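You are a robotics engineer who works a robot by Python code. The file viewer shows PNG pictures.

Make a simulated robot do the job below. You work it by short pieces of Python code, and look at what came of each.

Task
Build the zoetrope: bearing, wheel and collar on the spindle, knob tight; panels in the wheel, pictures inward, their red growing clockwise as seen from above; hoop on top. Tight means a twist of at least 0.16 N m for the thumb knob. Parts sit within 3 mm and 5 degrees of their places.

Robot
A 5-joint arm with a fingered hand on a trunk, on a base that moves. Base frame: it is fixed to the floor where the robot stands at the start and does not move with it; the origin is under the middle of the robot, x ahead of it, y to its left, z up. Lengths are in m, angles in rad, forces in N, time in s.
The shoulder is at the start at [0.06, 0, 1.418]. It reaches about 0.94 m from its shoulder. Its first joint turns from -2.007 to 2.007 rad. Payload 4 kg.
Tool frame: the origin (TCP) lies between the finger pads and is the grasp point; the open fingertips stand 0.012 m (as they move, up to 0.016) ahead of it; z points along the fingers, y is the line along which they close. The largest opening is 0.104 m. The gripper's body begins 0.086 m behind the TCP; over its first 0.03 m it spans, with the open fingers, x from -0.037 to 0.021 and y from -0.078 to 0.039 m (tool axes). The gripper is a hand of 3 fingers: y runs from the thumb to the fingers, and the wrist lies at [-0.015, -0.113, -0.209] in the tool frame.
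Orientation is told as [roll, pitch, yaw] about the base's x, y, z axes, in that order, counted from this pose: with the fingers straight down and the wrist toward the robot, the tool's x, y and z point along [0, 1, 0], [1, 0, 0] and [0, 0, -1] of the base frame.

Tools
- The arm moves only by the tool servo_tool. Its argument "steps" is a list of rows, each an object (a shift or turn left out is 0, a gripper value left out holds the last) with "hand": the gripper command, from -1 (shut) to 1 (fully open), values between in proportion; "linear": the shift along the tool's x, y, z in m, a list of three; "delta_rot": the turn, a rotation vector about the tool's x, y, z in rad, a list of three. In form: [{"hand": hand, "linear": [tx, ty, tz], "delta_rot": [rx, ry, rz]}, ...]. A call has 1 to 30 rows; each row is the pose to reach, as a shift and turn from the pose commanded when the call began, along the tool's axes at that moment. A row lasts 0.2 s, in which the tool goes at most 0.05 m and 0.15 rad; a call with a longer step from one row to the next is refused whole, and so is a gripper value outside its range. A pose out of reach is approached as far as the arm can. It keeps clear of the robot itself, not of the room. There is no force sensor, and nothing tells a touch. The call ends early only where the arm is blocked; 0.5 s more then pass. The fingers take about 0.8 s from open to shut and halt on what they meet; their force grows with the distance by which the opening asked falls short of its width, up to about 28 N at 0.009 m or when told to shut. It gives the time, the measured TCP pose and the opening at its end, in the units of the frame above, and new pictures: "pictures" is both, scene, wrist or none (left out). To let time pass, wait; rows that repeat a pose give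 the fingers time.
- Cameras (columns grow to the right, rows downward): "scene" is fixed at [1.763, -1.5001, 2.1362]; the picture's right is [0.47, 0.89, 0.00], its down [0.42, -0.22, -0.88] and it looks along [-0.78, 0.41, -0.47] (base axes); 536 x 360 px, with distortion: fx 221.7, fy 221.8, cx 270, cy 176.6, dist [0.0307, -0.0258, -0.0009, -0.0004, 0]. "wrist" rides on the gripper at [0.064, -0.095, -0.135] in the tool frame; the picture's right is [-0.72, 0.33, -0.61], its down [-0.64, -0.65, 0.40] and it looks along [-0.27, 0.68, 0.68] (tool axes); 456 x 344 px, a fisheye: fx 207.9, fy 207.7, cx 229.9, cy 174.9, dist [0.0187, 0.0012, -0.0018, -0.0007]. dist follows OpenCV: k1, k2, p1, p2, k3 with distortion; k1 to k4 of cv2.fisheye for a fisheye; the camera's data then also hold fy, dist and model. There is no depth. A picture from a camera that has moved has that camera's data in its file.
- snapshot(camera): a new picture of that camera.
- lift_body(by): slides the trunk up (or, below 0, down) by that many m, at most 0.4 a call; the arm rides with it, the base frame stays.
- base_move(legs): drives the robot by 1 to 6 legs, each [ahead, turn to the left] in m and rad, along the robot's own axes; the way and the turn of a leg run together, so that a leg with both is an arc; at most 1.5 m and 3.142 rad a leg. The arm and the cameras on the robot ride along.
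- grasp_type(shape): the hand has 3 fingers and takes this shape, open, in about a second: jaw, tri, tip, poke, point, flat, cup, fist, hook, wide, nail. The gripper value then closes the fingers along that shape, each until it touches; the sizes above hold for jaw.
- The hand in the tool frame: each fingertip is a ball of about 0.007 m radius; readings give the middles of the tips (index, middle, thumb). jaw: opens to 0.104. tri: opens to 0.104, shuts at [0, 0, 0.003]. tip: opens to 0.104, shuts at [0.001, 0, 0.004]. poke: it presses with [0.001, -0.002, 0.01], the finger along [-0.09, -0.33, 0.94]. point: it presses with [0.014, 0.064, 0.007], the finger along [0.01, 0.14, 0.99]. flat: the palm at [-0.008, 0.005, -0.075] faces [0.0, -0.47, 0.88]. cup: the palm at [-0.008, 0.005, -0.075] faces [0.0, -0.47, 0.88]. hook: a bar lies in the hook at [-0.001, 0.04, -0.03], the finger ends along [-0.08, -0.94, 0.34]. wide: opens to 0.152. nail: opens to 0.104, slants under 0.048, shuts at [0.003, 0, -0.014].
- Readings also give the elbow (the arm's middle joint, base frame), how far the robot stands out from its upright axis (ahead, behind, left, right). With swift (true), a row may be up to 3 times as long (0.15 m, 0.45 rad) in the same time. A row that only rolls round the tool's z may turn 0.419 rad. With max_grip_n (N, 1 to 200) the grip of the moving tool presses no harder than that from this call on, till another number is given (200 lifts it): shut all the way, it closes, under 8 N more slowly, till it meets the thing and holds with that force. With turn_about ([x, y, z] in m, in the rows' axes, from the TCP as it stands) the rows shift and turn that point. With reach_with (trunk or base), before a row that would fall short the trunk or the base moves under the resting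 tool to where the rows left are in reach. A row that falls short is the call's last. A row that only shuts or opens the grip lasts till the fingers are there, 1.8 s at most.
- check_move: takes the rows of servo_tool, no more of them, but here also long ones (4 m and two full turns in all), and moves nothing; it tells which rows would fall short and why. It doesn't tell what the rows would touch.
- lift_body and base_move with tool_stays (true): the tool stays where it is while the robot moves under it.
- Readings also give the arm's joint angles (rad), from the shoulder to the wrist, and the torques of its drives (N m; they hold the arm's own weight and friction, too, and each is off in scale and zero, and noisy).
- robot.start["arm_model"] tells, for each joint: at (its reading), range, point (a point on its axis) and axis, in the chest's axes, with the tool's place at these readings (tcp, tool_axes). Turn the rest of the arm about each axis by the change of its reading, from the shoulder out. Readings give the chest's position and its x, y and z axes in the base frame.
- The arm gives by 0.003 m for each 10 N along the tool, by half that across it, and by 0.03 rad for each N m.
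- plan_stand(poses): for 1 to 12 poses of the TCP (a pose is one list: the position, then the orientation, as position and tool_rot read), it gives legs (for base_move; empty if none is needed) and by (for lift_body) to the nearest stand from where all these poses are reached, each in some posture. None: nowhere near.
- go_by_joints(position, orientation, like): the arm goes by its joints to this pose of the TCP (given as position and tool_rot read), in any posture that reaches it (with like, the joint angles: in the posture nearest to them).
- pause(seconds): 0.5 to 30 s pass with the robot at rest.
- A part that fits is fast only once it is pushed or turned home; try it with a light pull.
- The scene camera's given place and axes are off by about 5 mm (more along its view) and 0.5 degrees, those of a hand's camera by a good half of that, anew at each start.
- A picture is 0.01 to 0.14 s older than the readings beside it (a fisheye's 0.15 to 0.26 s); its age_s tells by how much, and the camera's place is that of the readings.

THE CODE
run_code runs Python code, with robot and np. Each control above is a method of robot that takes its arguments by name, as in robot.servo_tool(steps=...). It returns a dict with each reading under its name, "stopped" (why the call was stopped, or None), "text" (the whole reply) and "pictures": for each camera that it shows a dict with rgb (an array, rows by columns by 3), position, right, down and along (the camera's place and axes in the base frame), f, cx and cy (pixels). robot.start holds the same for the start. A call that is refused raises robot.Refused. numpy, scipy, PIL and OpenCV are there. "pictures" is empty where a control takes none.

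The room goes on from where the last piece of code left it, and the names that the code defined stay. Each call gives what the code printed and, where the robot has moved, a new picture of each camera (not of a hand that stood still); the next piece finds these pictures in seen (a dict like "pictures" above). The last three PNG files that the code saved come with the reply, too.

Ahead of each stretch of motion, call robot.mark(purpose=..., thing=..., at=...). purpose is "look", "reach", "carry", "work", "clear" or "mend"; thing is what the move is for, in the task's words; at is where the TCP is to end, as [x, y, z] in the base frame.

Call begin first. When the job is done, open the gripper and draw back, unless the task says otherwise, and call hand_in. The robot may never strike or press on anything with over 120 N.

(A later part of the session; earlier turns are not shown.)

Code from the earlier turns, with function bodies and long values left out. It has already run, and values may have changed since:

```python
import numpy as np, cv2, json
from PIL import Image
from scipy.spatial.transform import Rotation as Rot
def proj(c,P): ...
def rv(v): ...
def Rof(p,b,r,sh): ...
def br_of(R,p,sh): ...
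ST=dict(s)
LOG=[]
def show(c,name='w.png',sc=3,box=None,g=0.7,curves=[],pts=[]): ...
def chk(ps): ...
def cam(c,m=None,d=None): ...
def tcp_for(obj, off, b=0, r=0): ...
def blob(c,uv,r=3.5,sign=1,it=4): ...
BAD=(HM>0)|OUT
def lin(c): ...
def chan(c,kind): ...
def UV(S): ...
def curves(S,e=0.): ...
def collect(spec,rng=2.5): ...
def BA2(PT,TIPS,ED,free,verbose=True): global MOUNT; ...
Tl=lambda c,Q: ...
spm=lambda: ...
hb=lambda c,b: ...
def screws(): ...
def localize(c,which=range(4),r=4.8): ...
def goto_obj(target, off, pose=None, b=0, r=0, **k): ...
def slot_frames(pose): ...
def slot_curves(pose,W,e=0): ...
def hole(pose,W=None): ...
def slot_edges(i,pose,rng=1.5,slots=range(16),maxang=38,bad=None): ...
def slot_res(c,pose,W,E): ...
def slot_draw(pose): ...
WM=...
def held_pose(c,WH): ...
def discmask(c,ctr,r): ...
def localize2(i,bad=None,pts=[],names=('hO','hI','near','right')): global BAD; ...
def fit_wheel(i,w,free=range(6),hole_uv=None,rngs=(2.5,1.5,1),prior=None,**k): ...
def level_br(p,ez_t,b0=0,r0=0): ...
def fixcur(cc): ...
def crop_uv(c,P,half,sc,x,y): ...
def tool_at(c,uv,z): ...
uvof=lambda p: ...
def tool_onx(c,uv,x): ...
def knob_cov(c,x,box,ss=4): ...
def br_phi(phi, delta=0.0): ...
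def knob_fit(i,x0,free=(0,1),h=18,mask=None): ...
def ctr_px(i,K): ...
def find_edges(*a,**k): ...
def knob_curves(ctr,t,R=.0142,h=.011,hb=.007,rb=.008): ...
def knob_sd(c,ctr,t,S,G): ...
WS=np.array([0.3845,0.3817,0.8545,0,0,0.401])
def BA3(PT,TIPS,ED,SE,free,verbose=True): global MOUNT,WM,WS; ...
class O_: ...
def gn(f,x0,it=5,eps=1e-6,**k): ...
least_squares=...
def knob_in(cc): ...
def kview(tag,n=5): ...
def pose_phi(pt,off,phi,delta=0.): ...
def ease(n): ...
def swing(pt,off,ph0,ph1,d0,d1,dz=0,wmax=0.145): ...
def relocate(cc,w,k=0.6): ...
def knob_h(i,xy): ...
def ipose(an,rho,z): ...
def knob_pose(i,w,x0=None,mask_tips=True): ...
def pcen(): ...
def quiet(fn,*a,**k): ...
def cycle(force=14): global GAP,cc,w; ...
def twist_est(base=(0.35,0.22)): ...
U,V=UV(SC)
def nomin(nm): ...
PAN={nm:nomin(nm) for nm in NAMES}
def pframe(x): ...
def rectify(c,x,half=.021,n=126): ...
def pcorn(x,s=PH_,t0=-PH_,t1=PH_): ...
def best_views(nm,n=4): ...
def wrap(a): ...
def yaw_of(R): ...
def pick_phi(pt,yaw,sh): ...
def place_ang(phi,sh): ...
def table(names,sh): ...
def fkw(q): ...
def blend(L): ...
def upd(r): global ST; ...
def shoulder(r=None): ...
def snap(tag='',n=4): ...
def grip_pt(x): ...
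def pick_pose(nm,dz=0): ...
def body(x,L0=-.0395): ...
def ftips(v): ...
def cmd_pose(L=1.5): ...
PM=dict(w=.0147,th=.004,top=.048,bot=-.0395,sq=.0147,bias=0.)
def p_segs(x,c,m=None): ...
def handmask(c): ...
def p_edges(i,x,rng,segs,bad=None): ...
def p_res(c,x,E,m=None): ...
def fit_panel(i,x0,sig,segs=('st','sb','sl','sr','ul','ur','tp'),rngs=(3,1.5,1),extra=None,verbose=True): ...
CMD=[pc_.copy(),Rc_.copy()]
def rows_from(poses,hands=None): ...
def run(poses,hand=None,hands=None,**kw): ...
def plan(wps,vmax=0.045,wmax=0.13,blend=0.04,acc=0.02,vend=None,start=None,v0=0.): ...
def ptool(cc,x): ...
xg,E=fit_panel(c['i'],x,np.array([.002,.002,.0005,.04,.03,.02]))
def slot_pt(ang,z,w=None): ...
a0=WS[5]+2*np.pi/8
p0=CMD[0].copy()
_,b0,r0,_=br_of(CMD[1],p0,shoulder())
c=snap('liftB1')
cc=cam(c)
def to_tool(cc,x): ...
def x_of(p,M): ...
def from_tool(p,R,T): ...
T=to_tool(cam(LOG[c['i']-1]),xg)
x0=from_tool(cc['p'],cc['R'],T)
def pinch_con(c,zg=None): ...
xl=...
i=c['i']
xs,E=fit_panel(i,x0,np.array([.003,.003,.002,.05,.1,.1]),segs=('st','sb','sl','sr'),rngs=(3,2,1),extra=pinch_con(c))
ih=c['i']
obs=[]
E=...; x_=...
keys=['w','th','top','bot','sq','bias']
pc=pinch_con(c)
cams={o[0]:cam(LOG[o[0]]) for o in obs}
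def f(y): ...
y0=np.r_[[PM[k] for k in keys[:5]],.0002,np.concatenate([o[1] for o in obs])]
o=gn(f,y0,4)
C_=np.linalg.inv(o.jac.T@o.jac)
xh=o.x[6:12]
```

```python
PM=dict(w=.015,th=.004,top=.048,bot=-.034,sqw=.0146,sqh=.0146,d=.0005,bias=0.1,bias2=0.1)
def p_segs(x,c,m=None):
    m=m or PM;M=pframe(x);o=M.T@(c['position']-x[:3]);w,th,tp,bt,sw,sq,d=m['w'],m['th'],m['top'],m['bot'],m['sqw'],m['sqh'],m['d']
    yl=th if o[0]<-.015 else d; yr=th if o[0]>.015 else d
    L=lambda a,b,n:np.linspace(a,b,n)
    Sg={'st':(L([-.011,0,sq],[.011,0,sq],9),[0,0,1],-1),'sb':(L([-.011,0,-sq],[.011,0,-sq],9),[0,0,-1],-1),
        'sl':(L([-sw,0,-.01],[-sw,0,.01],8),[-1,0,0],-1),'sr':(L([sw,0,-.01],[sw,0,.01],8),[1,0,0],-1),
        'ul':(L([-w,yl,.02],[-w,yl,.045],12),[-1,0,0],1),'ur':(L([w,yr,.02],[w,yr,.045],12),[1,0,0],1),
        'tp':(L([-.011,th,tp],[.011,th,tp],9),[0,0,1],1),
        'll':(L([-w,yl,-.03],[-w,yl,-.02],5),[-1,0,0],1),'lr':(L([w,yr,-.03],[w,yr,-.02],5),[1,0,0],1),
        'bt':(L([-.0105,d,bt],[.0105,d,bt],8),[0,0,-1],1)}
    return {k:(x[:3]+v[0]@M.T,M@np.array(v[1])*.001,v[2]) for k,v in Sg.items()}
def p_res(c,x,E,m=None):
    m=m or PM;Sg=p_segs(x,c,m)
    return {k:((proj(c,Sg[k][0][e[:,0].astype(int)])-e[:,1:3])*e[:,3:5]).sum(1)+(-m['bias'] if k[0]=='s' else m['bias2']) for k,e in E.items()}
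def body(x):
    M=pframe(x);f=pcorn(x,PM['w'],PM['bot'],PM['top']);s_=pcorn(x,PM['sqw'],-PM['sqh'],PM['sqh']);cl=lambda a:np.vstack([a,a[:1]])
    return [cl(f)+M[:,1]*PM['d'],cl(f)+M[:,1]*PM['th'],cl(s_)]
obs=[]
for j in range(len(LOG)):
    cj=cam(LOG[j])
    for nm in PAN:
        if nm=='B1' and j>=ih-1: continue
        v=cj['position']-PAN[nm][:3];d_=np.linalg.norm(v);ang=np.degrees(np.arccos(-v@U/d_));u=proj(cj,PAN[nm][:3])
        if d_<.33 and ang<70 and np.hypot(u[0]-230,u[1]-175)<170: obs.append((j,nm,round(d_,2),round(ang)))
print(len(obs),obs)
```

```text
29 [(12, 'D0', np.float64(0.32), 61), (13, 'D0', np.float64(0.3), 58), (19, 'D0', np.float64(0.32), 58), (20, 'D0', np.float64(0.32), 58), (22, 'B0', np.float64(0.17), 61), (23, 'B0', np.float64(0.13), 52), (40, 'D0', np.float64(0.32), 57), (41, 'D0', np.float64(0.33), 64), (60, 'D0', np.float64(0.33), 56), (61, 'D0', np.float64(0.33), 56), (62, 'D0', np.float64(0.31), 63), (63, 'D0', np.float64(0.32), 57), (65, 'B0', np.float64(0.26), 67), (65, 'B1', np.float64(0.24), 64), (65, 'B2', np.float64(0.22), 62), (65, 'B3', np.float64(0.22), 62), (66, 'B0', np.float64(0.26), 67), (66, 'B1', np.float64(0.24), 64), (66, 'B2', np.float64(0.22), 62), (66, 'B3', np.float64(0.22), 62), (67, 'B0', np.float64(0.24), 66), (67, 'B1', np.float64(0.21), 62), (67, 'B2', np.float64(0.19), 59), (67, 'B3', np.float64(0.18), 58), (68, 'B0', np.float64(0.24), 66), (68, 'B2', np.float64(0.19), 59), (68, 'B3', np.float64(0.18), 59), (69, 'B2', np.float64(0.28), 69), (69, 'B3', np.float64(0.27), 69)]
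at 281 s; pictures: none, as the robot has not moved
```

```python
OB=[]
for j,nm in [(22,'B0'),(23,'B0'),(66,'B1'),(66,'B2'),(66,'B3'),(67,'B1'),(67,'B2'),(67,'B3'),(68,'B2'),(68,'B3'),(68,'B0')]:
    x_,E=fit_panel(j,PAN[nm],np.array([.003,.003,.0005,.02,.01,.01]),verbose=False);OB.append([j,x_,E,nm]);print(j,nm,{k:len(e) for k,e in E.items()})
x_,_=fit_panel(ih,xs,np.array([.003,.003,.002,.05,.1,.1]),segs=('st','sb','sl','sr','lr','bt'),rngs=(2,1.5),extra=pinch_con(c))
OB.append([ih,x_,p_edges(ih,x_,1.5,('st','sb','sl','sr','lr','bt')),None])
keys=['w','th','top','bot','sqw','sqh','d','bias','bias2'];nk=len(keys);cams={o[0]:cam(LOG[o[0]]) for o in OB}
def f(y):
    m=dict(zip(keys,y[:nk]));m['bias']*=1e3;m['bias2']*=1e3;r=[]
    for k,o in enumerate(OB):
        x=y[nk+6*k:nk+6+6*k];r+=[v/.2*min(1,np.sqrt(4/len(v))) for v in p_res(cams[o[0]],x,o[2],m).values()]
        if o[3] is not None: r.append((x-PAN[o[3]])/[.0015,.0015,.0007,.02,.012,.008])
        else: r+=[pc(x),(x-x0)/[.003,.003,.001,.03,.1,.1]]
    return np.concatenate(r)
y0=np.r_[[PM[k] for k in keys[:-2]],.0001,.0001,np.concatenate([o[1] for o in OB])]
o=gn(f,y0,4);C_=np.linalg.inv(o.jac.T@o.jac);print(dict(zip(keys,np.round(o.x[:nk]*1e3,2).tolist())),np.round(np.sqrt(np.diag(C_))[:nk]*1e3,2),o.cost)
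xh=o.x[-6:];print(ptool(cc,xh))
PMn=dict(zip(keys,o.x[:nk]));PMn['bias']*=1e3;PMn['bias2']*=1e3
for k,ob in enumerate(OB): print(ob[0],ob[3],np.round(o.x[nk+6*k+3:nk+6+6*k],3),{k_:round(float(v.mean()),2) for k_,v in p_res(cams[ob[0]],o.x[nk+6*k:nk+6+6*k],ob[2],PMn).items()})
```

```text
22 B0 {'st': 9, 'sb': 9, 'sl': 8, 'sr': 8, 'ul': 12, 'ur': 12, 'tp': 7}
23 B0 {'st': 9, 'sb': 9, 'sl': 8, 'sr': 8, 'ul': 12, 'ur': 12, 'tp': 8}
66 B1 {'st': 9, 'sb': 9, 'sl': 8, 'sr': 8, 'ul': 12, 'ur': 8, 'tp': 9}
66 B2 {'st': 9, 'sb': 9, 'sl': 8, 'sr': 8, 'ul': 12, 'ur': 12, 'tp': 9}
66 B3 {'st': 9, 'sb': 9, 'sl': 8, 'sr': 8, 'ul': 12, 'ur': 12, 'tp': 9}
67 B1 {'st': 6, 'sb': 9, 'sl': 8, 'sr': 4, 'ul': 9, 'tp': 2}
67 B2 {'st': 9, 'sb': 9, 'sl': 8, 'sr': 8, 'ul': 12, 'ur': 12, 'tp': 9}
67 B3 {'st': 9, 'sb': 9, 'sl': 8, 'sr': 8, 'ul': 12, 'ur': 12, 'tp': 9}
68 B2 {'st': 9, 'sb': 9, 'sl': 8, 'sr': 8, 'ul': 12, 'ur': 12, 'tp': 9}
68 B3 {'st': 9, 'sb': 9, 'sl': 8, 'sr': 8, 'ul': 12, 'ur': 12, 'tp': 9}
68 B0 {'st': 3, 'sb': 9, 'sl': 5, 'sr': 8, 'ur': 12, 'tp': 7}
panel d [-0.3  0.1  0.3] [ 0.012 -0.002  0.018] {'st': (8, np.float64(0.02)), 'sb': (9, np.float64(0.11)), 'sl': (8, np.float64(-0.03)), 'sr': (8, np.float64(-0.16)), 'lr': (5, np.float64(0.1)), 'bt': (8, np.float64(-0.07))}
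{'w': 14.69, 'th': 3.9, 'top': 48.16, 'bot': -34.25, 'sqw': 14.21, 'sqh': 14.2, 'd': 0.4, 'bias': -0.19, 'bias2': 0.37} [0.14 0.27 0.29 0.62 0.09 0.18 0.23 0.09 0.21] 117.64750032682718
(array([-1.2, -1.4,  3.9]), array([0.036, 0.324, 0.014]))
22 B0 [ 0.537  0.009 -0.   ] {'st': -0.02, 'sb': 0.03, 'sl': 0.07, 'sr': 0.08, 'ul': -0.03, 'ur': -0.04, 'tp': 0.06}
23 B0 [0.534 0.004 0.002] {'st': -0.07, 'sb': -0.07, 'sl': 0.05, 'sr': 0.09, 'ul': -0.03, 'ur': -0.04, 'tp': 0.01}
66 B1 [ 0.535 -0.001  0.013] {'st': -0.04, 'sb': -0.06, 'sl': -0.03, 'sr': 0.01, 'ul': -0.0, 'ur': -0.04, 'tp': -0.02}
66 B2 [ 0.527 -0.002  0.003] {'st': 0.03, 'sb': 0.03, 'sl': -0.05, 'sr': 0.02, 'ul': 0.0, 'ur': -0.03, 'tp': -0.05}
66 B3 [0.542 0.008 0.002] {'st': 0.18, 'sb': 0.1, 'sl': -0.04, 'sr': -0.04, 'ul': 0.0, 'ur': 0.0, 'tp': -0.05}
67 B1 [ 0.535 -0.001  0.005] {'st': -0.03, 'sb': -0.04, 'sl': -0.02, 'sr': -0.02, 'ul': 0.1, 'tp': -0.09}
67 B2 [0.536 0.003 0.001] {'st': -0.06, 'sb': -0.01, 'sl': -0.05, 'sr': 0.02, 'ul': 0.06, 'ur': -0.01, 'tp': 0.04}
67 B3 [0.532 0.006 0.003] {'st': 0.05, 'sb': 0.06, 'sl': -0.04, 'sr': -0.0, 'ul': 0.04, 'ur': 0.02, 'tp': -0.0}
68 B2 [0.523 0.003 0.003] {'st': -0.11, 'sb': -0.03, 'sl': -0.07, 'sr': -0.04, 'ul': 0.1, 'ur': 0.03, 'tp': 0.08}
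68 B3 [0.535 0.007 0.002] {'st': 0.04, 'sb': 0.08, 'sl': -0.05, 'sr': -0.03, 'ul': 0.02, 'ur': 0.0, 'tp': -0.01}
68 B0 [0.544 0.009 0.003] {'st': 0.16, 'sb': 0.05, 'sl': 0.03, 'sr': 0.04, 'ur': 0.01, 'tp': -0.06}
69 None [ 0.517 -0.036  0.077] {'st': -0.04, 'sb': -0.02, 'sl': -0.03, 'sr': -0.19, 'lr': 0.11, 'bt': 0.0}
at 281 s; pictures: none, as the robot has not moved
```

```python
PM.update(PMn);TH=PM['th']
def inhand(cc,x):
    # bottom middle of the panel and its axes, in the tool frame
    M=pframe(x);b=x[:3]+M[:,1]*(PM['d']+PM['th'])/2+M[:,2]*PM['bot'];return cc['R'].T@(b-cc['p']),cc['R'].T@M
def x_from(p,R,T):
    M=R@T[1];b=p+R@T[0];return x_of(b-M[:,1]*(PM['d']+PM['th'])/2-M[:,2]*PM['bot'],M)
def slotM(ang,w=None):
    w=WS if w is None else w;return rv([w[3],w[4],0])@pframe([0,0,0,ang,0,0])
def place_pose(T,ang,z,w=None,sg=(.025,.07,.045),off=np.zeros(3)):
    pt=slot_pt(ang,z,w)+off;Ms=slotM(ang,w)
    def err(x): g=tcp_for(pt,T[0],x[0],x[1]);return Rot.from_matrix(Ms.T@Rof(g,x[0],x[1],shoulder())@T[1]).as_rotvec()
    o=gn(lambda x:err(x)/sg*.3,[0,-.3],4);b,r=o.x;return tcp_for(pt,T[0],b,r),b,r,err(o.x)
T=inhand(cc,xh);print(T[0])
for k in (1,2,3):
    g,b_,r_,e=place_pose(T,WS[5]+k*np.pi/8,.89);print(k,np.degrees(WS[5]+k*np.pi/8),g,b_,r_,'err lean,side,yaw deg',np.degrees(e))
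```

```text
[ 0.0213 -0.0036  0.071 ]
1 45.50875941920622 [0.466  0.44   0.9622] -0.045261338365195365 -0.09283340449715949 err lean,side,yaw deg [-0.071  14.9811  3.0533]
2 68.00875941920621 [0.4227 0.4718 0.9642] -0.08325122199721971 -0.41642216649116565 err lean,side,yaw deg [0.1001 2.7427 0.8786]
3 90.50875941920621 [0.369  0.4809 0.9626] -0.1670630604261921 -0.7147514582659562 err lean,side,yaw deg [ -0.7337 -10.0104  -3.4918]
at 281 s; pictures: none, as the robot has not moved
```

```python
g,b_,r_,e=place_pose(T,WS[5]+2*np.pi/8,.887)
ps=plan([(g+[0,0,.022],b_,r_),(g,b_,r_)],vmax=.045,acc=.018,blend=.02,vend=.006);print(len(ps),chk(ps))
run(ps);c=snap('hoverSlot');cc=cam(c);i=c['i']
def polymask(c,P,dil=3):
    m=np.zeros((344,456),np.uint8);cv2.fillConvexPoly(m,cv2.convexHull(np.round(proj(c,P)).astype(np.int32)),1);return cv2.dilate(m,np.ones((2*dil+1,2*dil+1),np.uint8))>0
x0=x_from(cc['p'],cc['R'],T)
x,E=fit_panel(i,x0,np.array([.003,.003,.001,.03,.06,.06]),segs=('st','sb','sl','sr','lr','bt'),rngs=(2,1.5,1),extra=pinch_con(c))
w=fit_wheel(i,WS,free=[0,1,5],bad=BAD|polymask(cc,np.vstack(body(x)))|handmask(c),maxang=42)
print(inhand(cc,x)[0],T[0],ptool(cc,x))
show(cc,'w.png',3,curves=body(x)+slot_draw(w));show(cc,'w2.png',9,(120,165,250,260),g=.55)
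```

```text
12 True
at [0.423  0.471  0.9611] err mm [ 0.3 -0.8 -0.1] rot err [ 0.001 -0.    -0.   ] grip 0.0036 t 283.5
panel d [ 1.4 -0.7 -0.1] [-0.005  0.    -0.044] {'st': (8, np.float64(-0.05)), 'sb': (9, np.float64(-0.11)), 'sl': (8, np.float64(-0.0)), 'lr': (5, np.float64(-0.0)), 'bt': (8, np.float64(0.08))}
wheel [0.3843 0.3816 0.8527 0.0022 0.0025 0.4007] 135 0.21
[ 0.0183 -0.0038  0.0719] [ 0.0213 -0.0036  0.071 ] (array([-1.2, -1.6,  3.9]), array([0.037, 0.279, 0.018]))
at 283 s; pictures: scene, wrist, w.png, w2.png
```

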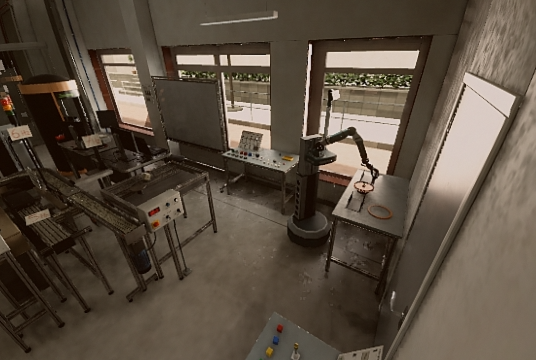

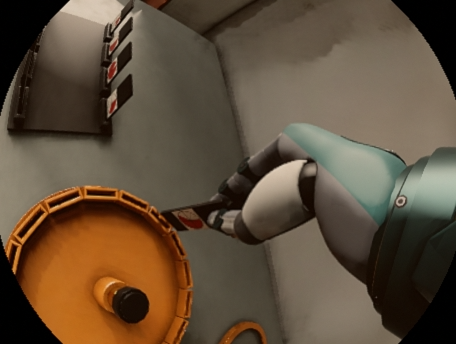

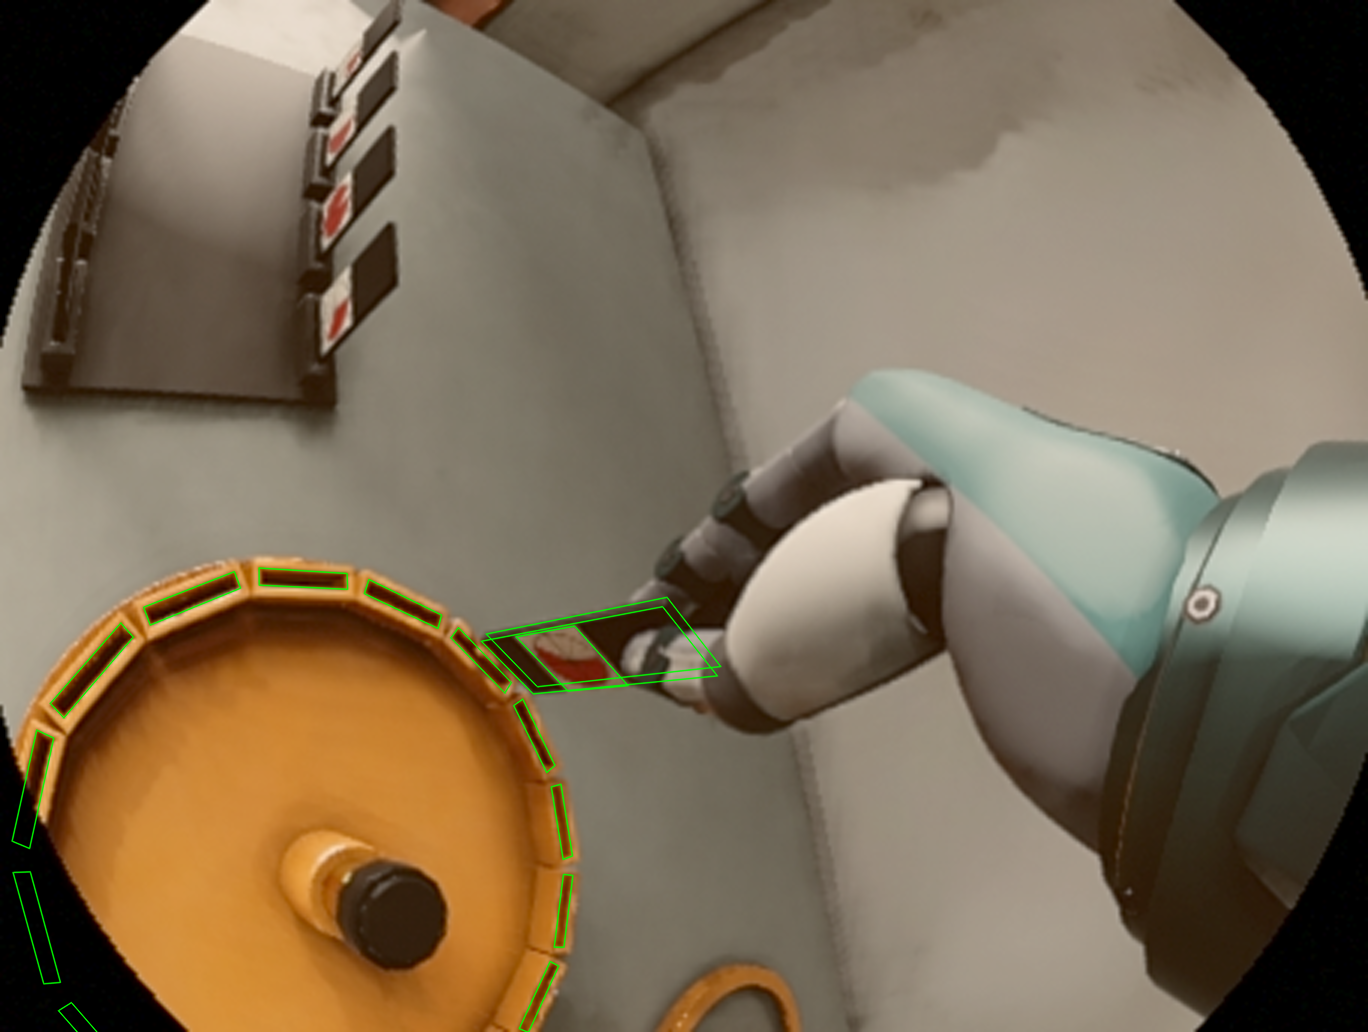

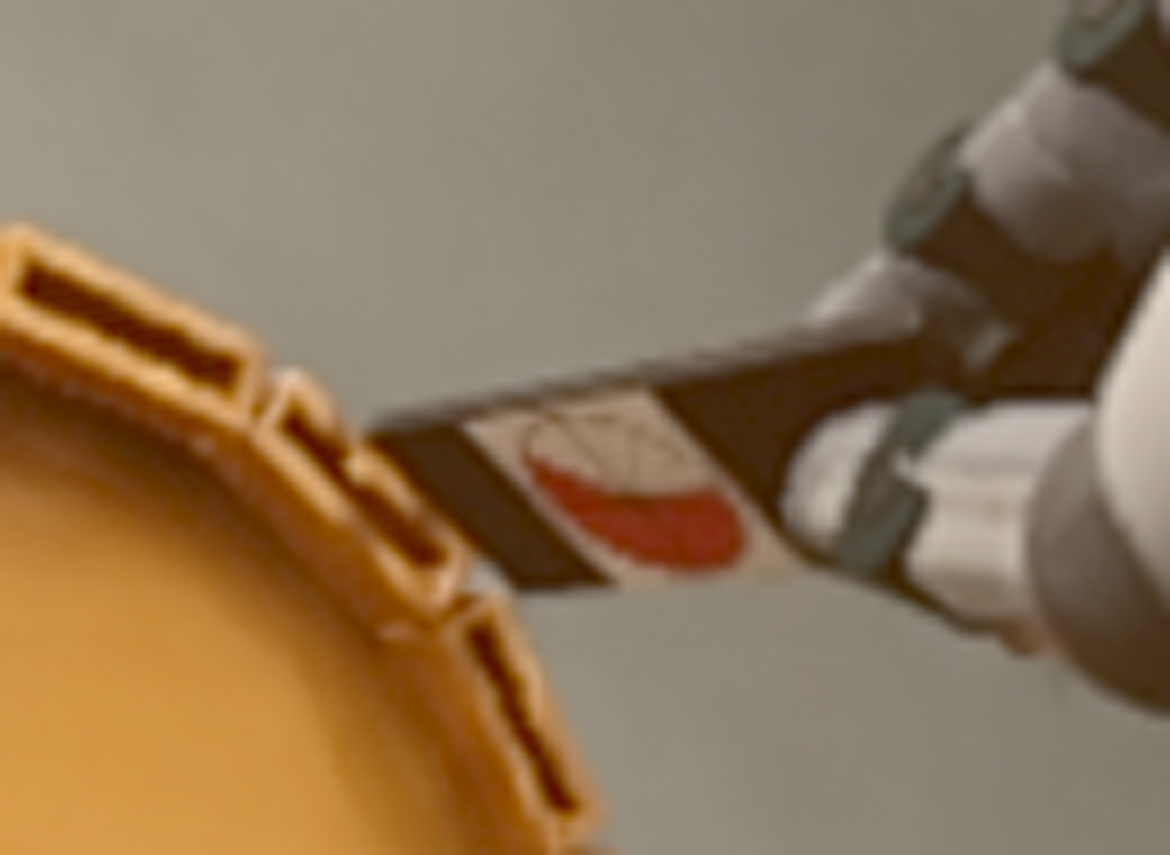

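```python
T=inhand(cc,x);ang=w[5]+2*np.pi/8
def rel(cc,wps):
    # way points given for the measured tool -> commanded
    dp=CMD[0]-cc['p'];_,b0,r0,_=br_of(CMD[1],CMD[0],shoulder());_,b1,r1,_=br_of(cc['R'],cc['p'],shoulder())
    return [(g+dp,b+b0-b1,r+r0-r1) for g,b,r in wps]
g,b_,r_,e=place_pose(T,ang,.882,w);print(g-cc['p'],np.degrees(e))
ps=plan(rel(cc,[(g,b_,r_),(g-[0,0,.016],b_,r_)]),vmax=.008,acc=.005,blend=.003,vend=.004);print(np.round([p for p,R in ps],4))
run(ps);c=snap('inSlot');cc=cam(c);i=c['i']
x0=x_from(cc['p'],cc['R'],T)
x,E=fit_panel(i,x0,np.array([.003,.003,.002,.03,.06,.06]),segs=('st','sb','sl','sr'),rngs=(2,1.5,1),extra=pinch_con(c))
w2=fit_wheel(i,w,free=[0,1,5],bad=BAD|polymask(cc,np.vstack(body(x)))|handmask(c),maxang=42)
print(inhand(cc,x)[0],T[0],ptool(cc,x),x,ST['fingertips'],ST.get('joint torques'))
show(cc,'w.png',9,(120,165,250,260),curves=body(x)+slot_draw(w2));show(cc,'w2.png',9,(120,165,250,260),g=.55)
print([k for k in ST])
```

```text
[-0.003   0.0013 -0.0045] [0.0294 0.7838 0.2506]
[[0.421  0.4726 0.9584]
 [0.4198 0.4732 0.9514]
 [0.4198 0.4732 0.9442]
 [0.4198 0.4732 0.9406]]
at [0.4207 0.473  0.9408] err mm [ 0.9 -0.2  0.2] rot err [ 0.002 -0.006  0.003] grip 0.0036 t 284.5
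panel d [-0.2 -0.9  0.1] [ 0.004 -0.029  0.001] {'st': (8, np.float64(-0.01)), 'sb': (9, np.float64(-0.0)), 'sl': (7, np.float64(-0.0))}
wheel [0.3842 0.3804 0.8527 0.0022 0.0025 0.4035] 96 0.34
[ 0.0183 -0.0056  0.0718] [ 0.0183 -0.0038  0.0719] (array([-1.3, -1.4,  3.9]), array([0.065, 0.28 , 0.011])) [ 0.4208  0.4688  0.9009  1.1975 -0.0235  0.0124] [[0.0061, 0.0061, 0.0037], [-0.0094, 0.0062, 0.0023], [0.0, -0.009, 0.0022]] [0.3, -21.72, 0.27, -5.28, -0.03, -0.81, 0.22]
['stopped', 'text', 'clock', 'position', 'tool_rot', 'grip_width', 'shape', 'fingertips', 'joint angles', 'joint torques', 'elbow', 'trunk travel left (down, up)', 'robot x, y, heading', 'stands out', 'chest position', 'chest axes', 'pictures', 'arm_model', 'taken', "joints allow a turn about the tool's z of", 'raw']
at 285 s; pictures: scene, wrist, w.png, w2.png
```

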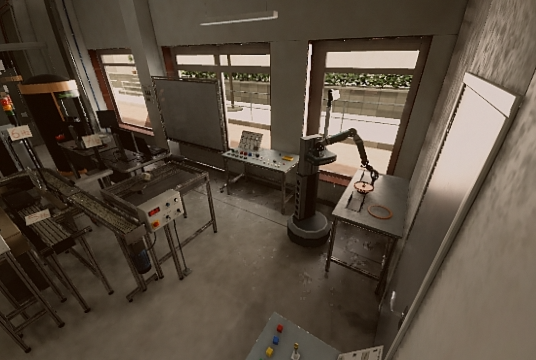

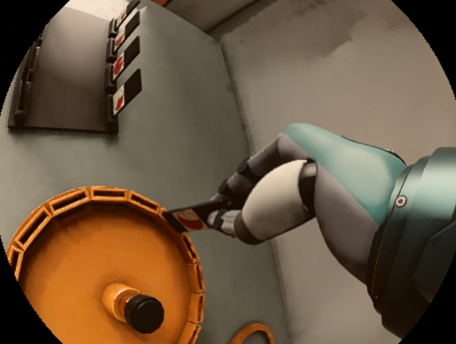

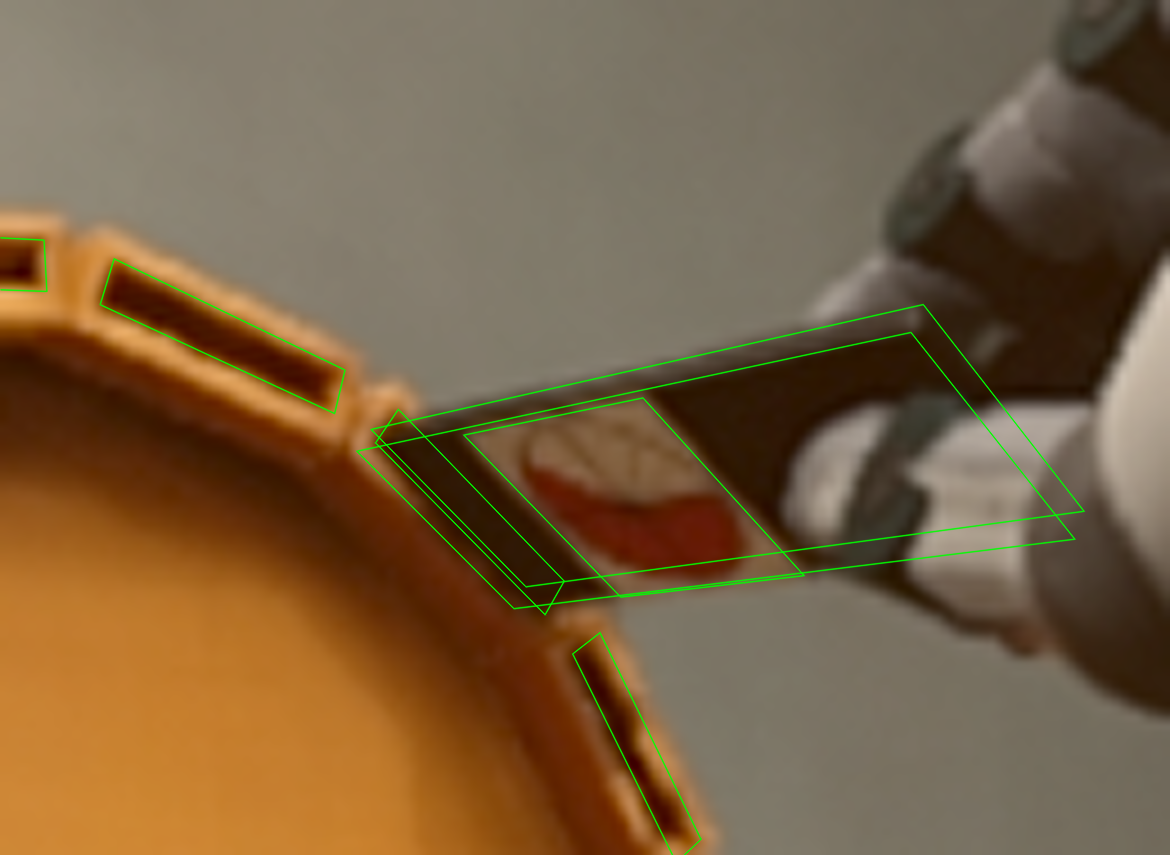

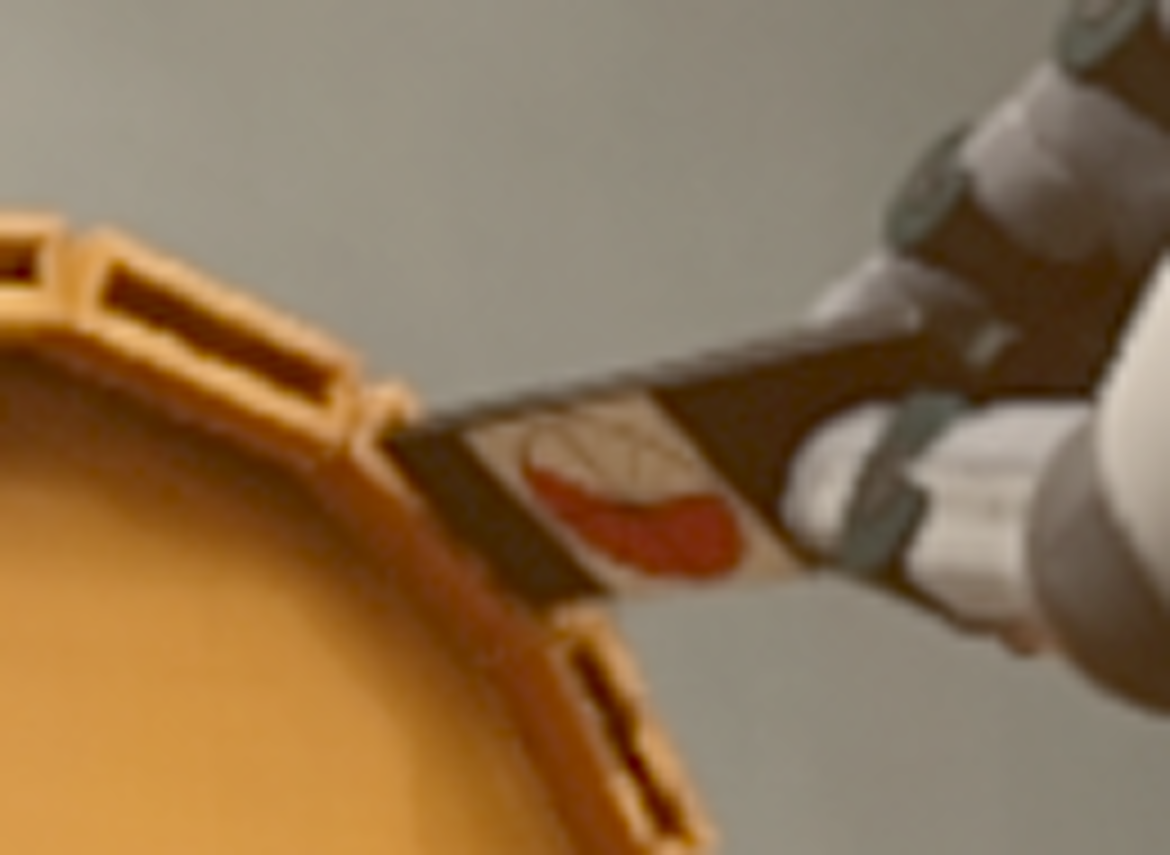

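```python
p0=CMD[0].copy();_,b0,r0,_=br_of(CMD[1],p0,shoulder())
run(plan([(p0-[0,0,.0095],b0,r0)],vmax=.005,acc=.005,vend=.003));c=snap('home');cc=cam(c);i=c['i']
T2=inhand(cam(LOG[i-1]),x);x0=x_from(cc['p'],cc['R'],T2)
x,E=fit_panel(i,x0,np.array([.003,.003,.002,.03,.03,.03]),segs=('st','sb','sl','sr','ul'),rngs=(2,1.5,1),extra=pinch_con(c))
w2=fit_wheel(i,w,free=[0,1,3,4,5],bad=BAD|polymask(cc,np.vstack(body(x)))|handmask(c),maxang=42)
print(inhand(cc,x)[0],T[0],ptool(cc,x),x,ST['fingertips'],ST.get('joint torques'))
show(cc,'w.png',9,(120,165,250,260),curves=body(x)+slot_draw(w2));show(cc,'w2.png',9,(120,165,250,260),g=.55)
```

```text
at [0.421  0.4739 0.9324] err mm [1.2 0.8 1.3] rot err [ 0.003 -0.007  0.003] grip 0.0038 t 285.6
panel d [-0.  -0.3  0.3] [-0.007 -0.01  -0.008] {'st': (9, np.float64(-0.01)), 'sb': (9, np.float64(0.01)), 'sl': (8, np.float64(0.01)), 'ul': (5, np.float64(-0.01))}
wheel [ 0.3844  0.3809  0.8527 -0.0262  0.0137  0.3958] 104 0.17
[ 0.0178 -0.0063  0.0716] [ 0.0183 -0.0038  0.0719] (array([-1.2, -1.4,  3.6]), array([0.076, 0.272, 0.016])) [ 0.421   0.4691  0.8929  1.1906 -0.0323  0.0037] [[0.0061, 0.0061, 0.0037], [-0.0094, 0.0062, 0.0023], [0.0, -0.009, 0.0022]] [0.33, -20.12, 0.16, -4.4, -0.01, -0.4, 0.25]
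at 286 s; pictures: scene, wrist, w.png, w2.png
```

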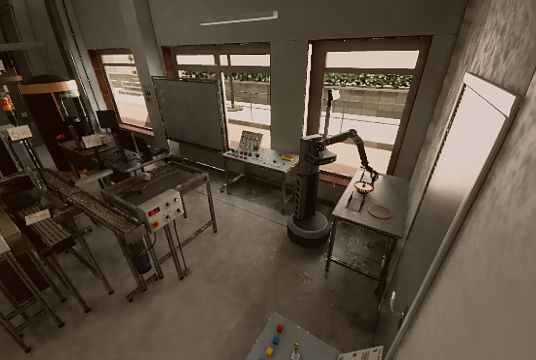

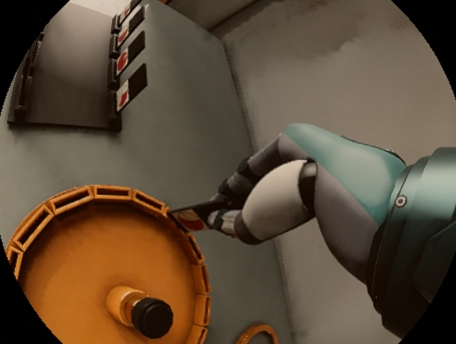

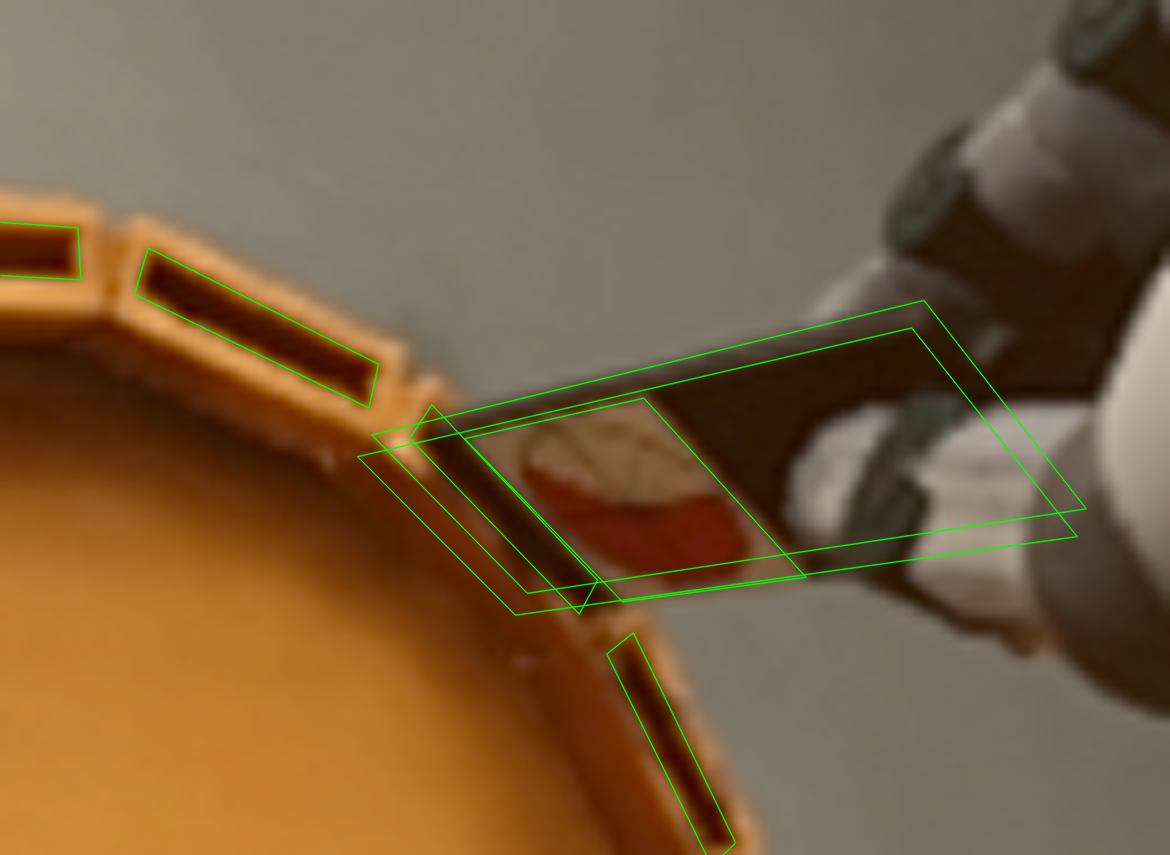

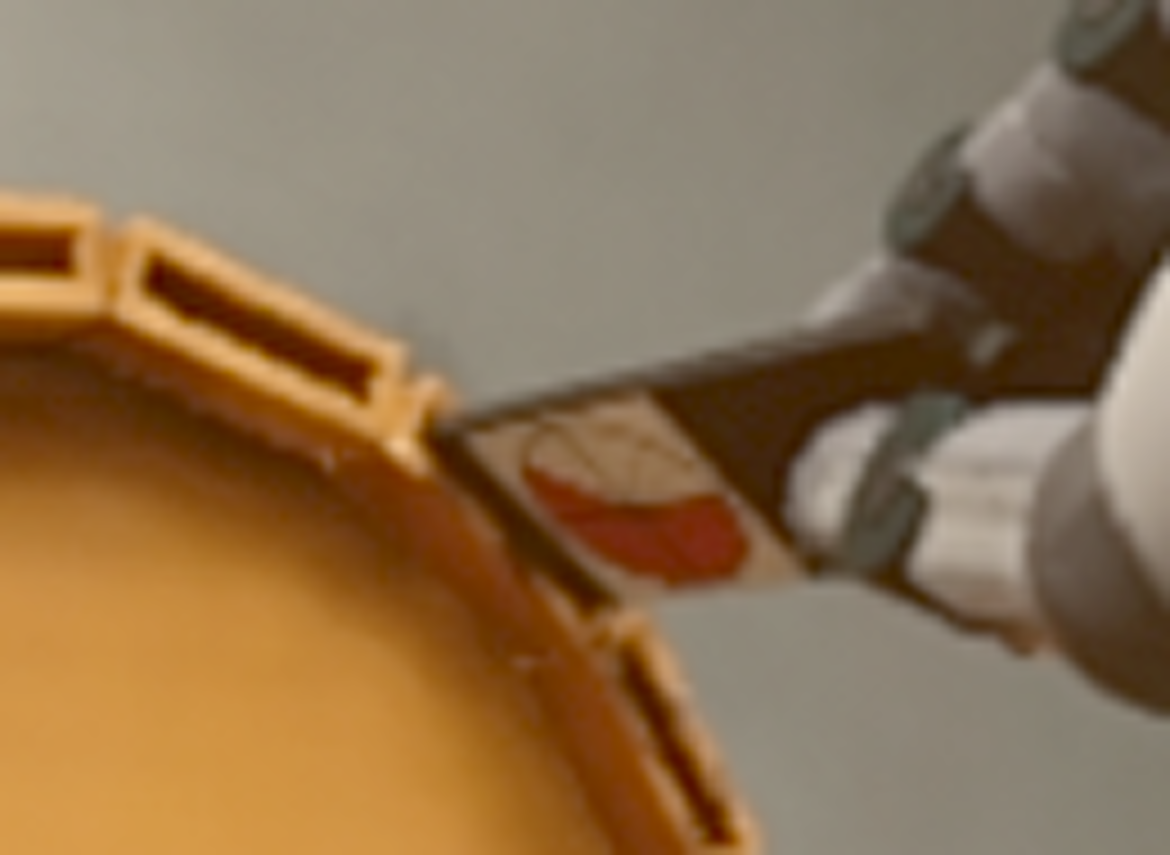

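```python
def in_slot(x,w):
    # panel bottom in the frame of its nearest slot: tangential, radial, height above wheel bottom (mm); angles
    M=pframe(x);b=x[:3]+M[:,1]*(PM['d']+PM['th'])/2+M[:,2]*PM['bot'];o,er,et,ez=slot_frames(w);k=np.argmax(er@(b-o));d=b-o-WM['Rs']*er[k]
    return np.round(np.array([d@et[k],d@er[k],d@ez])*1e3,1),np.round(Rot.from_matrix(np.c_[-et[k],er[k],ez].T@M).as_rotvec(),3)
for j in (i-2,i-1,i):
    cj=cam(LOG[j]);xj,E=fit_panel(j,x_from(cj['p'],cj['R'],T2),np.array([.003,.003,.001,.03,.03,.03]),segs=('st','sb','sl','sr','ul'),rngs=(2,1.5,1),extra=pinch_con(LOG[j]),verbose=False)
    wj=fit_wheel(j,w if j<i else w2,bad=BAD|polymask(cj,np.vstack(body(xj)))|handmask(LOG[j]),maxang=48);print(in_slot(xj,wj))
show(cc,'w.png',5,(0,165,250,344),curves=slot_draw(wj),g=.55)
```

```text
wheel [0.3842 0.3817 0.8526 0.0043 0.004  0.4006] 170 0.22
(array([-3.4, -0.1, 33.8]), array([-0.005,  0.011,  0.016]))
wheel [0.3845 0.381  0.8503 0.0014 0.0031 0.3998] 139 0.22
(array([-0.3, -0.6, 16.3]), array([-0.024,  0.006,  0.012]))
wheel [ 0.3845  0.3805  0.8551 -0.051   0.0094  0.3963] 106 0.16
(array([-0.1, -0.3,  8.4]), array([0.018, 0.014, 0.009]))
at 286 s; pictures: w.png
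```

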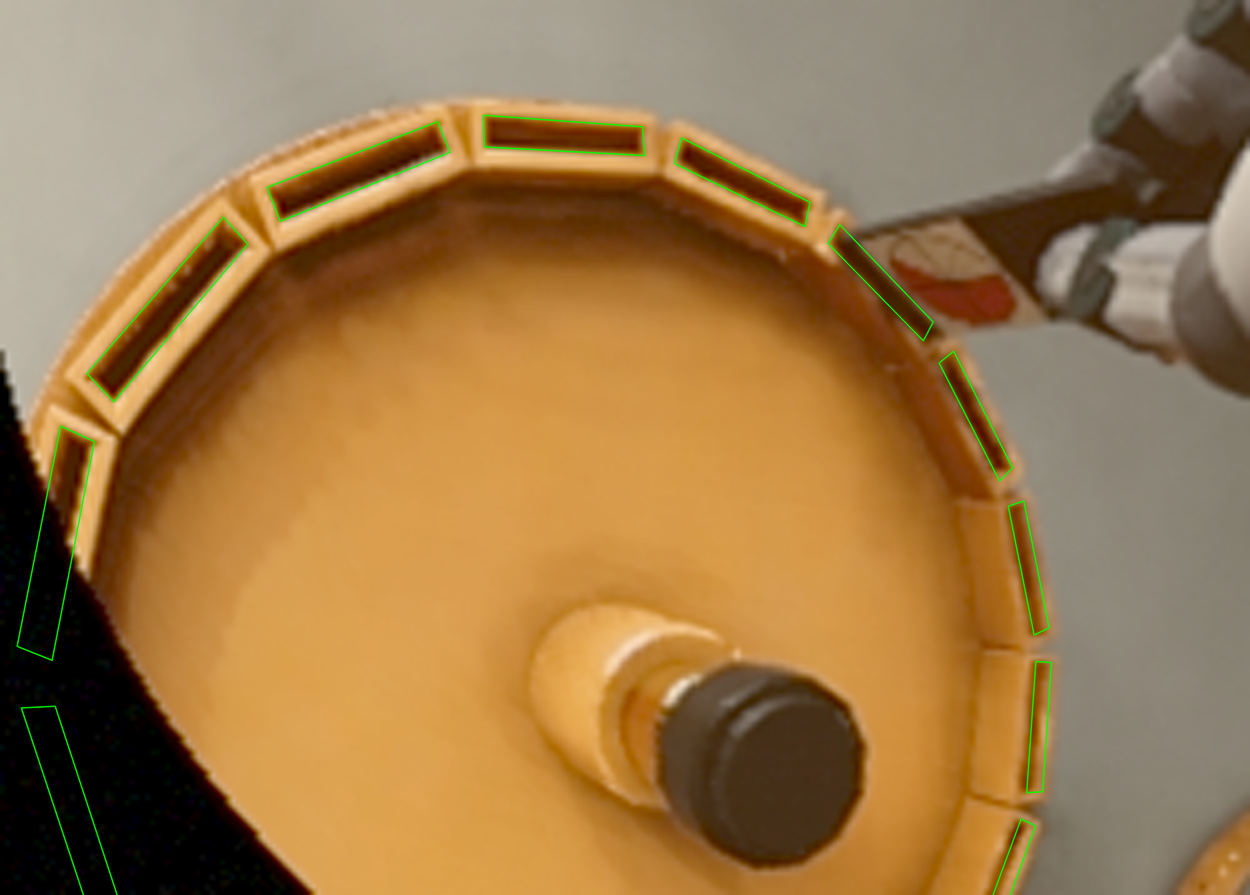

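```python
p0=CMD[0].copy()
run([(p0-[0,0,.0035],CMD[1])]);c=snap('home2');cc=cam(c);i=c['i'];c['tq']=ST['joint torques']
x,E=fit_panel(i,x_from(cc['p'],cc['R'],inhand(cam(LOG[i-1]),x)),np.array([.003,.003,.002,.03,.03,.03]),segs=('st','sb','sl','sr','ul'),rngs=(2,1.5,1),extra=pinch_con(c))
w3=fit_wheel(i,w2,free=[0,1,3,4,5],bad=BAD|polymask(cc,np.vstack(body(x)))|handmask(c),maxang=48);print(in_slot(x,w3))
w4=fit_wheel(i,w3,bad=BAD|polymask(cc,np.vstack(body(x)))|handmask(c),maxang=48);print(in_slot(x,w4))
print(ptool(cc,x),x,ST['fingertips'],ST.get('joint torques'))
show(cc,'w2.png',9,(120,165,250,260),g=.55)
```

```text
at [0.4205 0.474  0.931 ] err mm [0.7 0.8 3.4] rot err [ 0.004 -0.008  0.003] grip 0.0029 t 286.2
panel d [-0.1 -0.3  0.6] [-0.005 -0.007 -0.003] {'st': (9, np.float64(-0.02)), 'sb': (9, np.float64(-0.0)), 'sl': (8, np.float64(-0.01)), 'ul': (5, np.float64(-0.01))}
wheel [ 0.384   0.3802  0.8527 -0.0354  0.0234  0.3976] 102 0.18
(array([-0.6, -0.5,  8.8]), array([ 0.004, -0.008,  0.002]))
wheel [ 0.384   0.3803  0.8519 -0.0268  0.024   0.3971] 102 0.18
(array([-0.6, -0.5,  8.9]), array([-0.004, -0.011,  0.003]))
(array([-1.3, -1.4,  3. ]), array([0.084, 0.269, 0.021])) [ 0.4209  0.4688  0.8918  1.1853 -0.0376  0.0006] [[0.0061, 0.0061, 0.0037], [-0.0103, 0.0056, 0.0022], [0.0, -0.009, 0.0022]] [0.55, -15.58, 0.08, -3.12, 0.0, 0.36, 0.25]
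at 286 s; pictures: scene, wrist, w2.png
```

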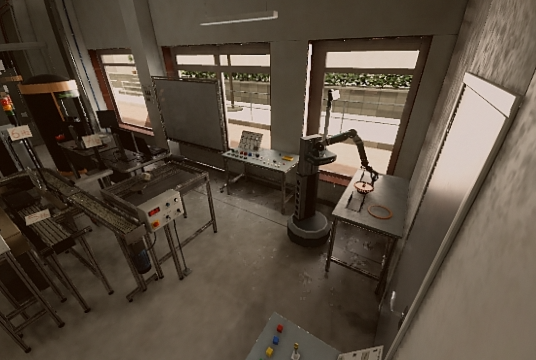

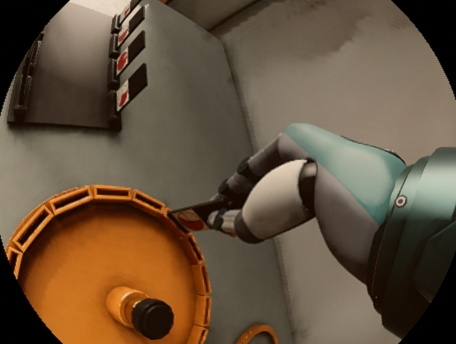

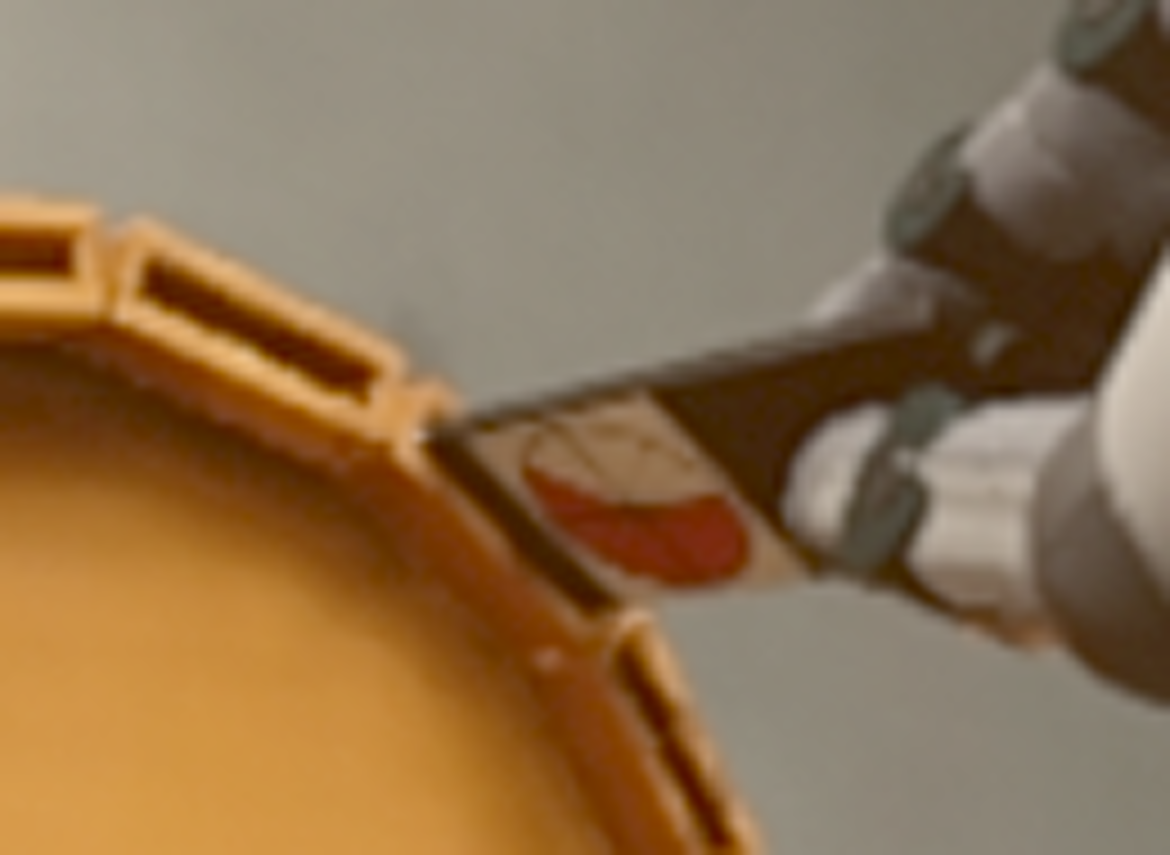

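```python
def ring(w,r,z):
    o,er,et,ez=slot_frames(w);h=r*np.tan(np.pi/16);return np.array([o+r*er[k%16]+h*et[k%16]+z*ez for k in range(17)])
cj=cam(LOG[70]);print(LOG[70]['tag'])
show(cj,'w.png',10,(150,215,215,335),g=.9)
a=np.array(Image.open('w.png'))
show(cj,'w.png',10,(150,215,215,335),curves=[ring(w,.0925,.005),ring(w,.0925,.0086),ring(w,.0925,.0235)],g=.9)
b=np.array(Image.open('w.png'));Image.fromarray(np.hstack([a,b])).save('w.png')
show(cj,'w2.png',10,(0,180,150,270),curves=[ring(w,.0925,.005)[5:7],ring(w,.0925,.0086)[3:5]],g=.6)
for j in range(14,66):
    cj=cam(LOG[j]);print(j,LOG[j]['tag'],np.round(cj['position'],2),end='; ')
```

```text
hoverSlot
14 after bearing [0.29 0.33 1.08]; 15 over wheel [0.51 0.46 1.04]; 16 wheel gripped [0.52 0.47 0.96]; 17 wheel over spindle [0.28 0.33 1.09]; 18 wheel on tip [0.28 0.33 1.05]; 19 wheel seated [0.28 0.32 1.01]; 20 wheel seated 2 [0.28 0.32 1.01]; 21 after wheel [0.29 0.32 1.09]; 22 over collar [0.54 0.04 0.99]; 23 collar gripped [0.54 0.04 0.95]; 24 collar over spindle [0.28 0.33 1.07]; 25 collar on tip [0.28 0.33 1.04]; 26 after collar [0.28 0.32 1.09]; 27 over knob [0.83 0.2  1.  ]; 28 tip shape [0.83 0.2  1.  ]; 29 at knob [0.79 0.16 0.88]; 30 knob gripped [0.79 0.16 0.88]; 31 knob over spindle [0.25 0.28 1.  ]; 32 knob at tip [0.24 0.29 0.98]; 33 knob on tip [0.25 0.28 0.98]; 34 knob on tip 2 [0.25 0.28 0.97]; 35 knob on tip 3 [0.24 0.28 0.97]; 36 stroke 1 end [0.28 0.33 1.05]; 37 wound back 1 [0.25 0.28 0.98]; 38 dial 1 [0.25 0.27 0.99]; 39 dial 3 [0.25 0.27 0.99]; 40 stroke 2 mid [0.26 0.34 1.04]; 41 stroke 2 late [0.29 0.35 1.06]; 42 stroke 2 end [0.29 0.33 1.06]; 43 pull [0.29 0.33 1.06]; 44 wound back 2 [0.25 0.28 0.97]; 45 dial 4 [0.25 0.27 0.98]; 46 knob cycle [0.26 0.27 0.96]; 47 knob cycle [0.26 0.27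 0.96]; 48 knob cycle [0.26 0.27 0.97]; 49 knob cycle [0.26 0.27 0.96]; 50 knob cycle [0.26 0.27 0.96]; 51 knob cycle [0.26 0.27 0.96]; 52 knob cycle [0.26 0.27 0.96]; 53 knob cycle [0.26 0.27 0.96]; 54 knob cycle [0.26 0.27 0.96]; 55 knob cycle [0.26 0.27 0.96]; 56 knob cycle [0.26 0.26 0.96]; 57 knob cycle [0.26 0.26 0.96]; 58 knob cycle [0.26 0.26 0.96]; 59 knob cycle [0.26 0.26 0.96]; 60 before tightening [0.26 0.33 1.03]; 61 pinched [0.26 0.33 1.03]; 62 tight [0.29 0.36 1.06]; 63 jaw at knob [0.26 0.34 1.04]; 64 after knob [0.28 0.34 1.1 ]; 65 over B1 [0.45 0.15 1.03];
at 286 s; pictures: w.png, w2.png
```

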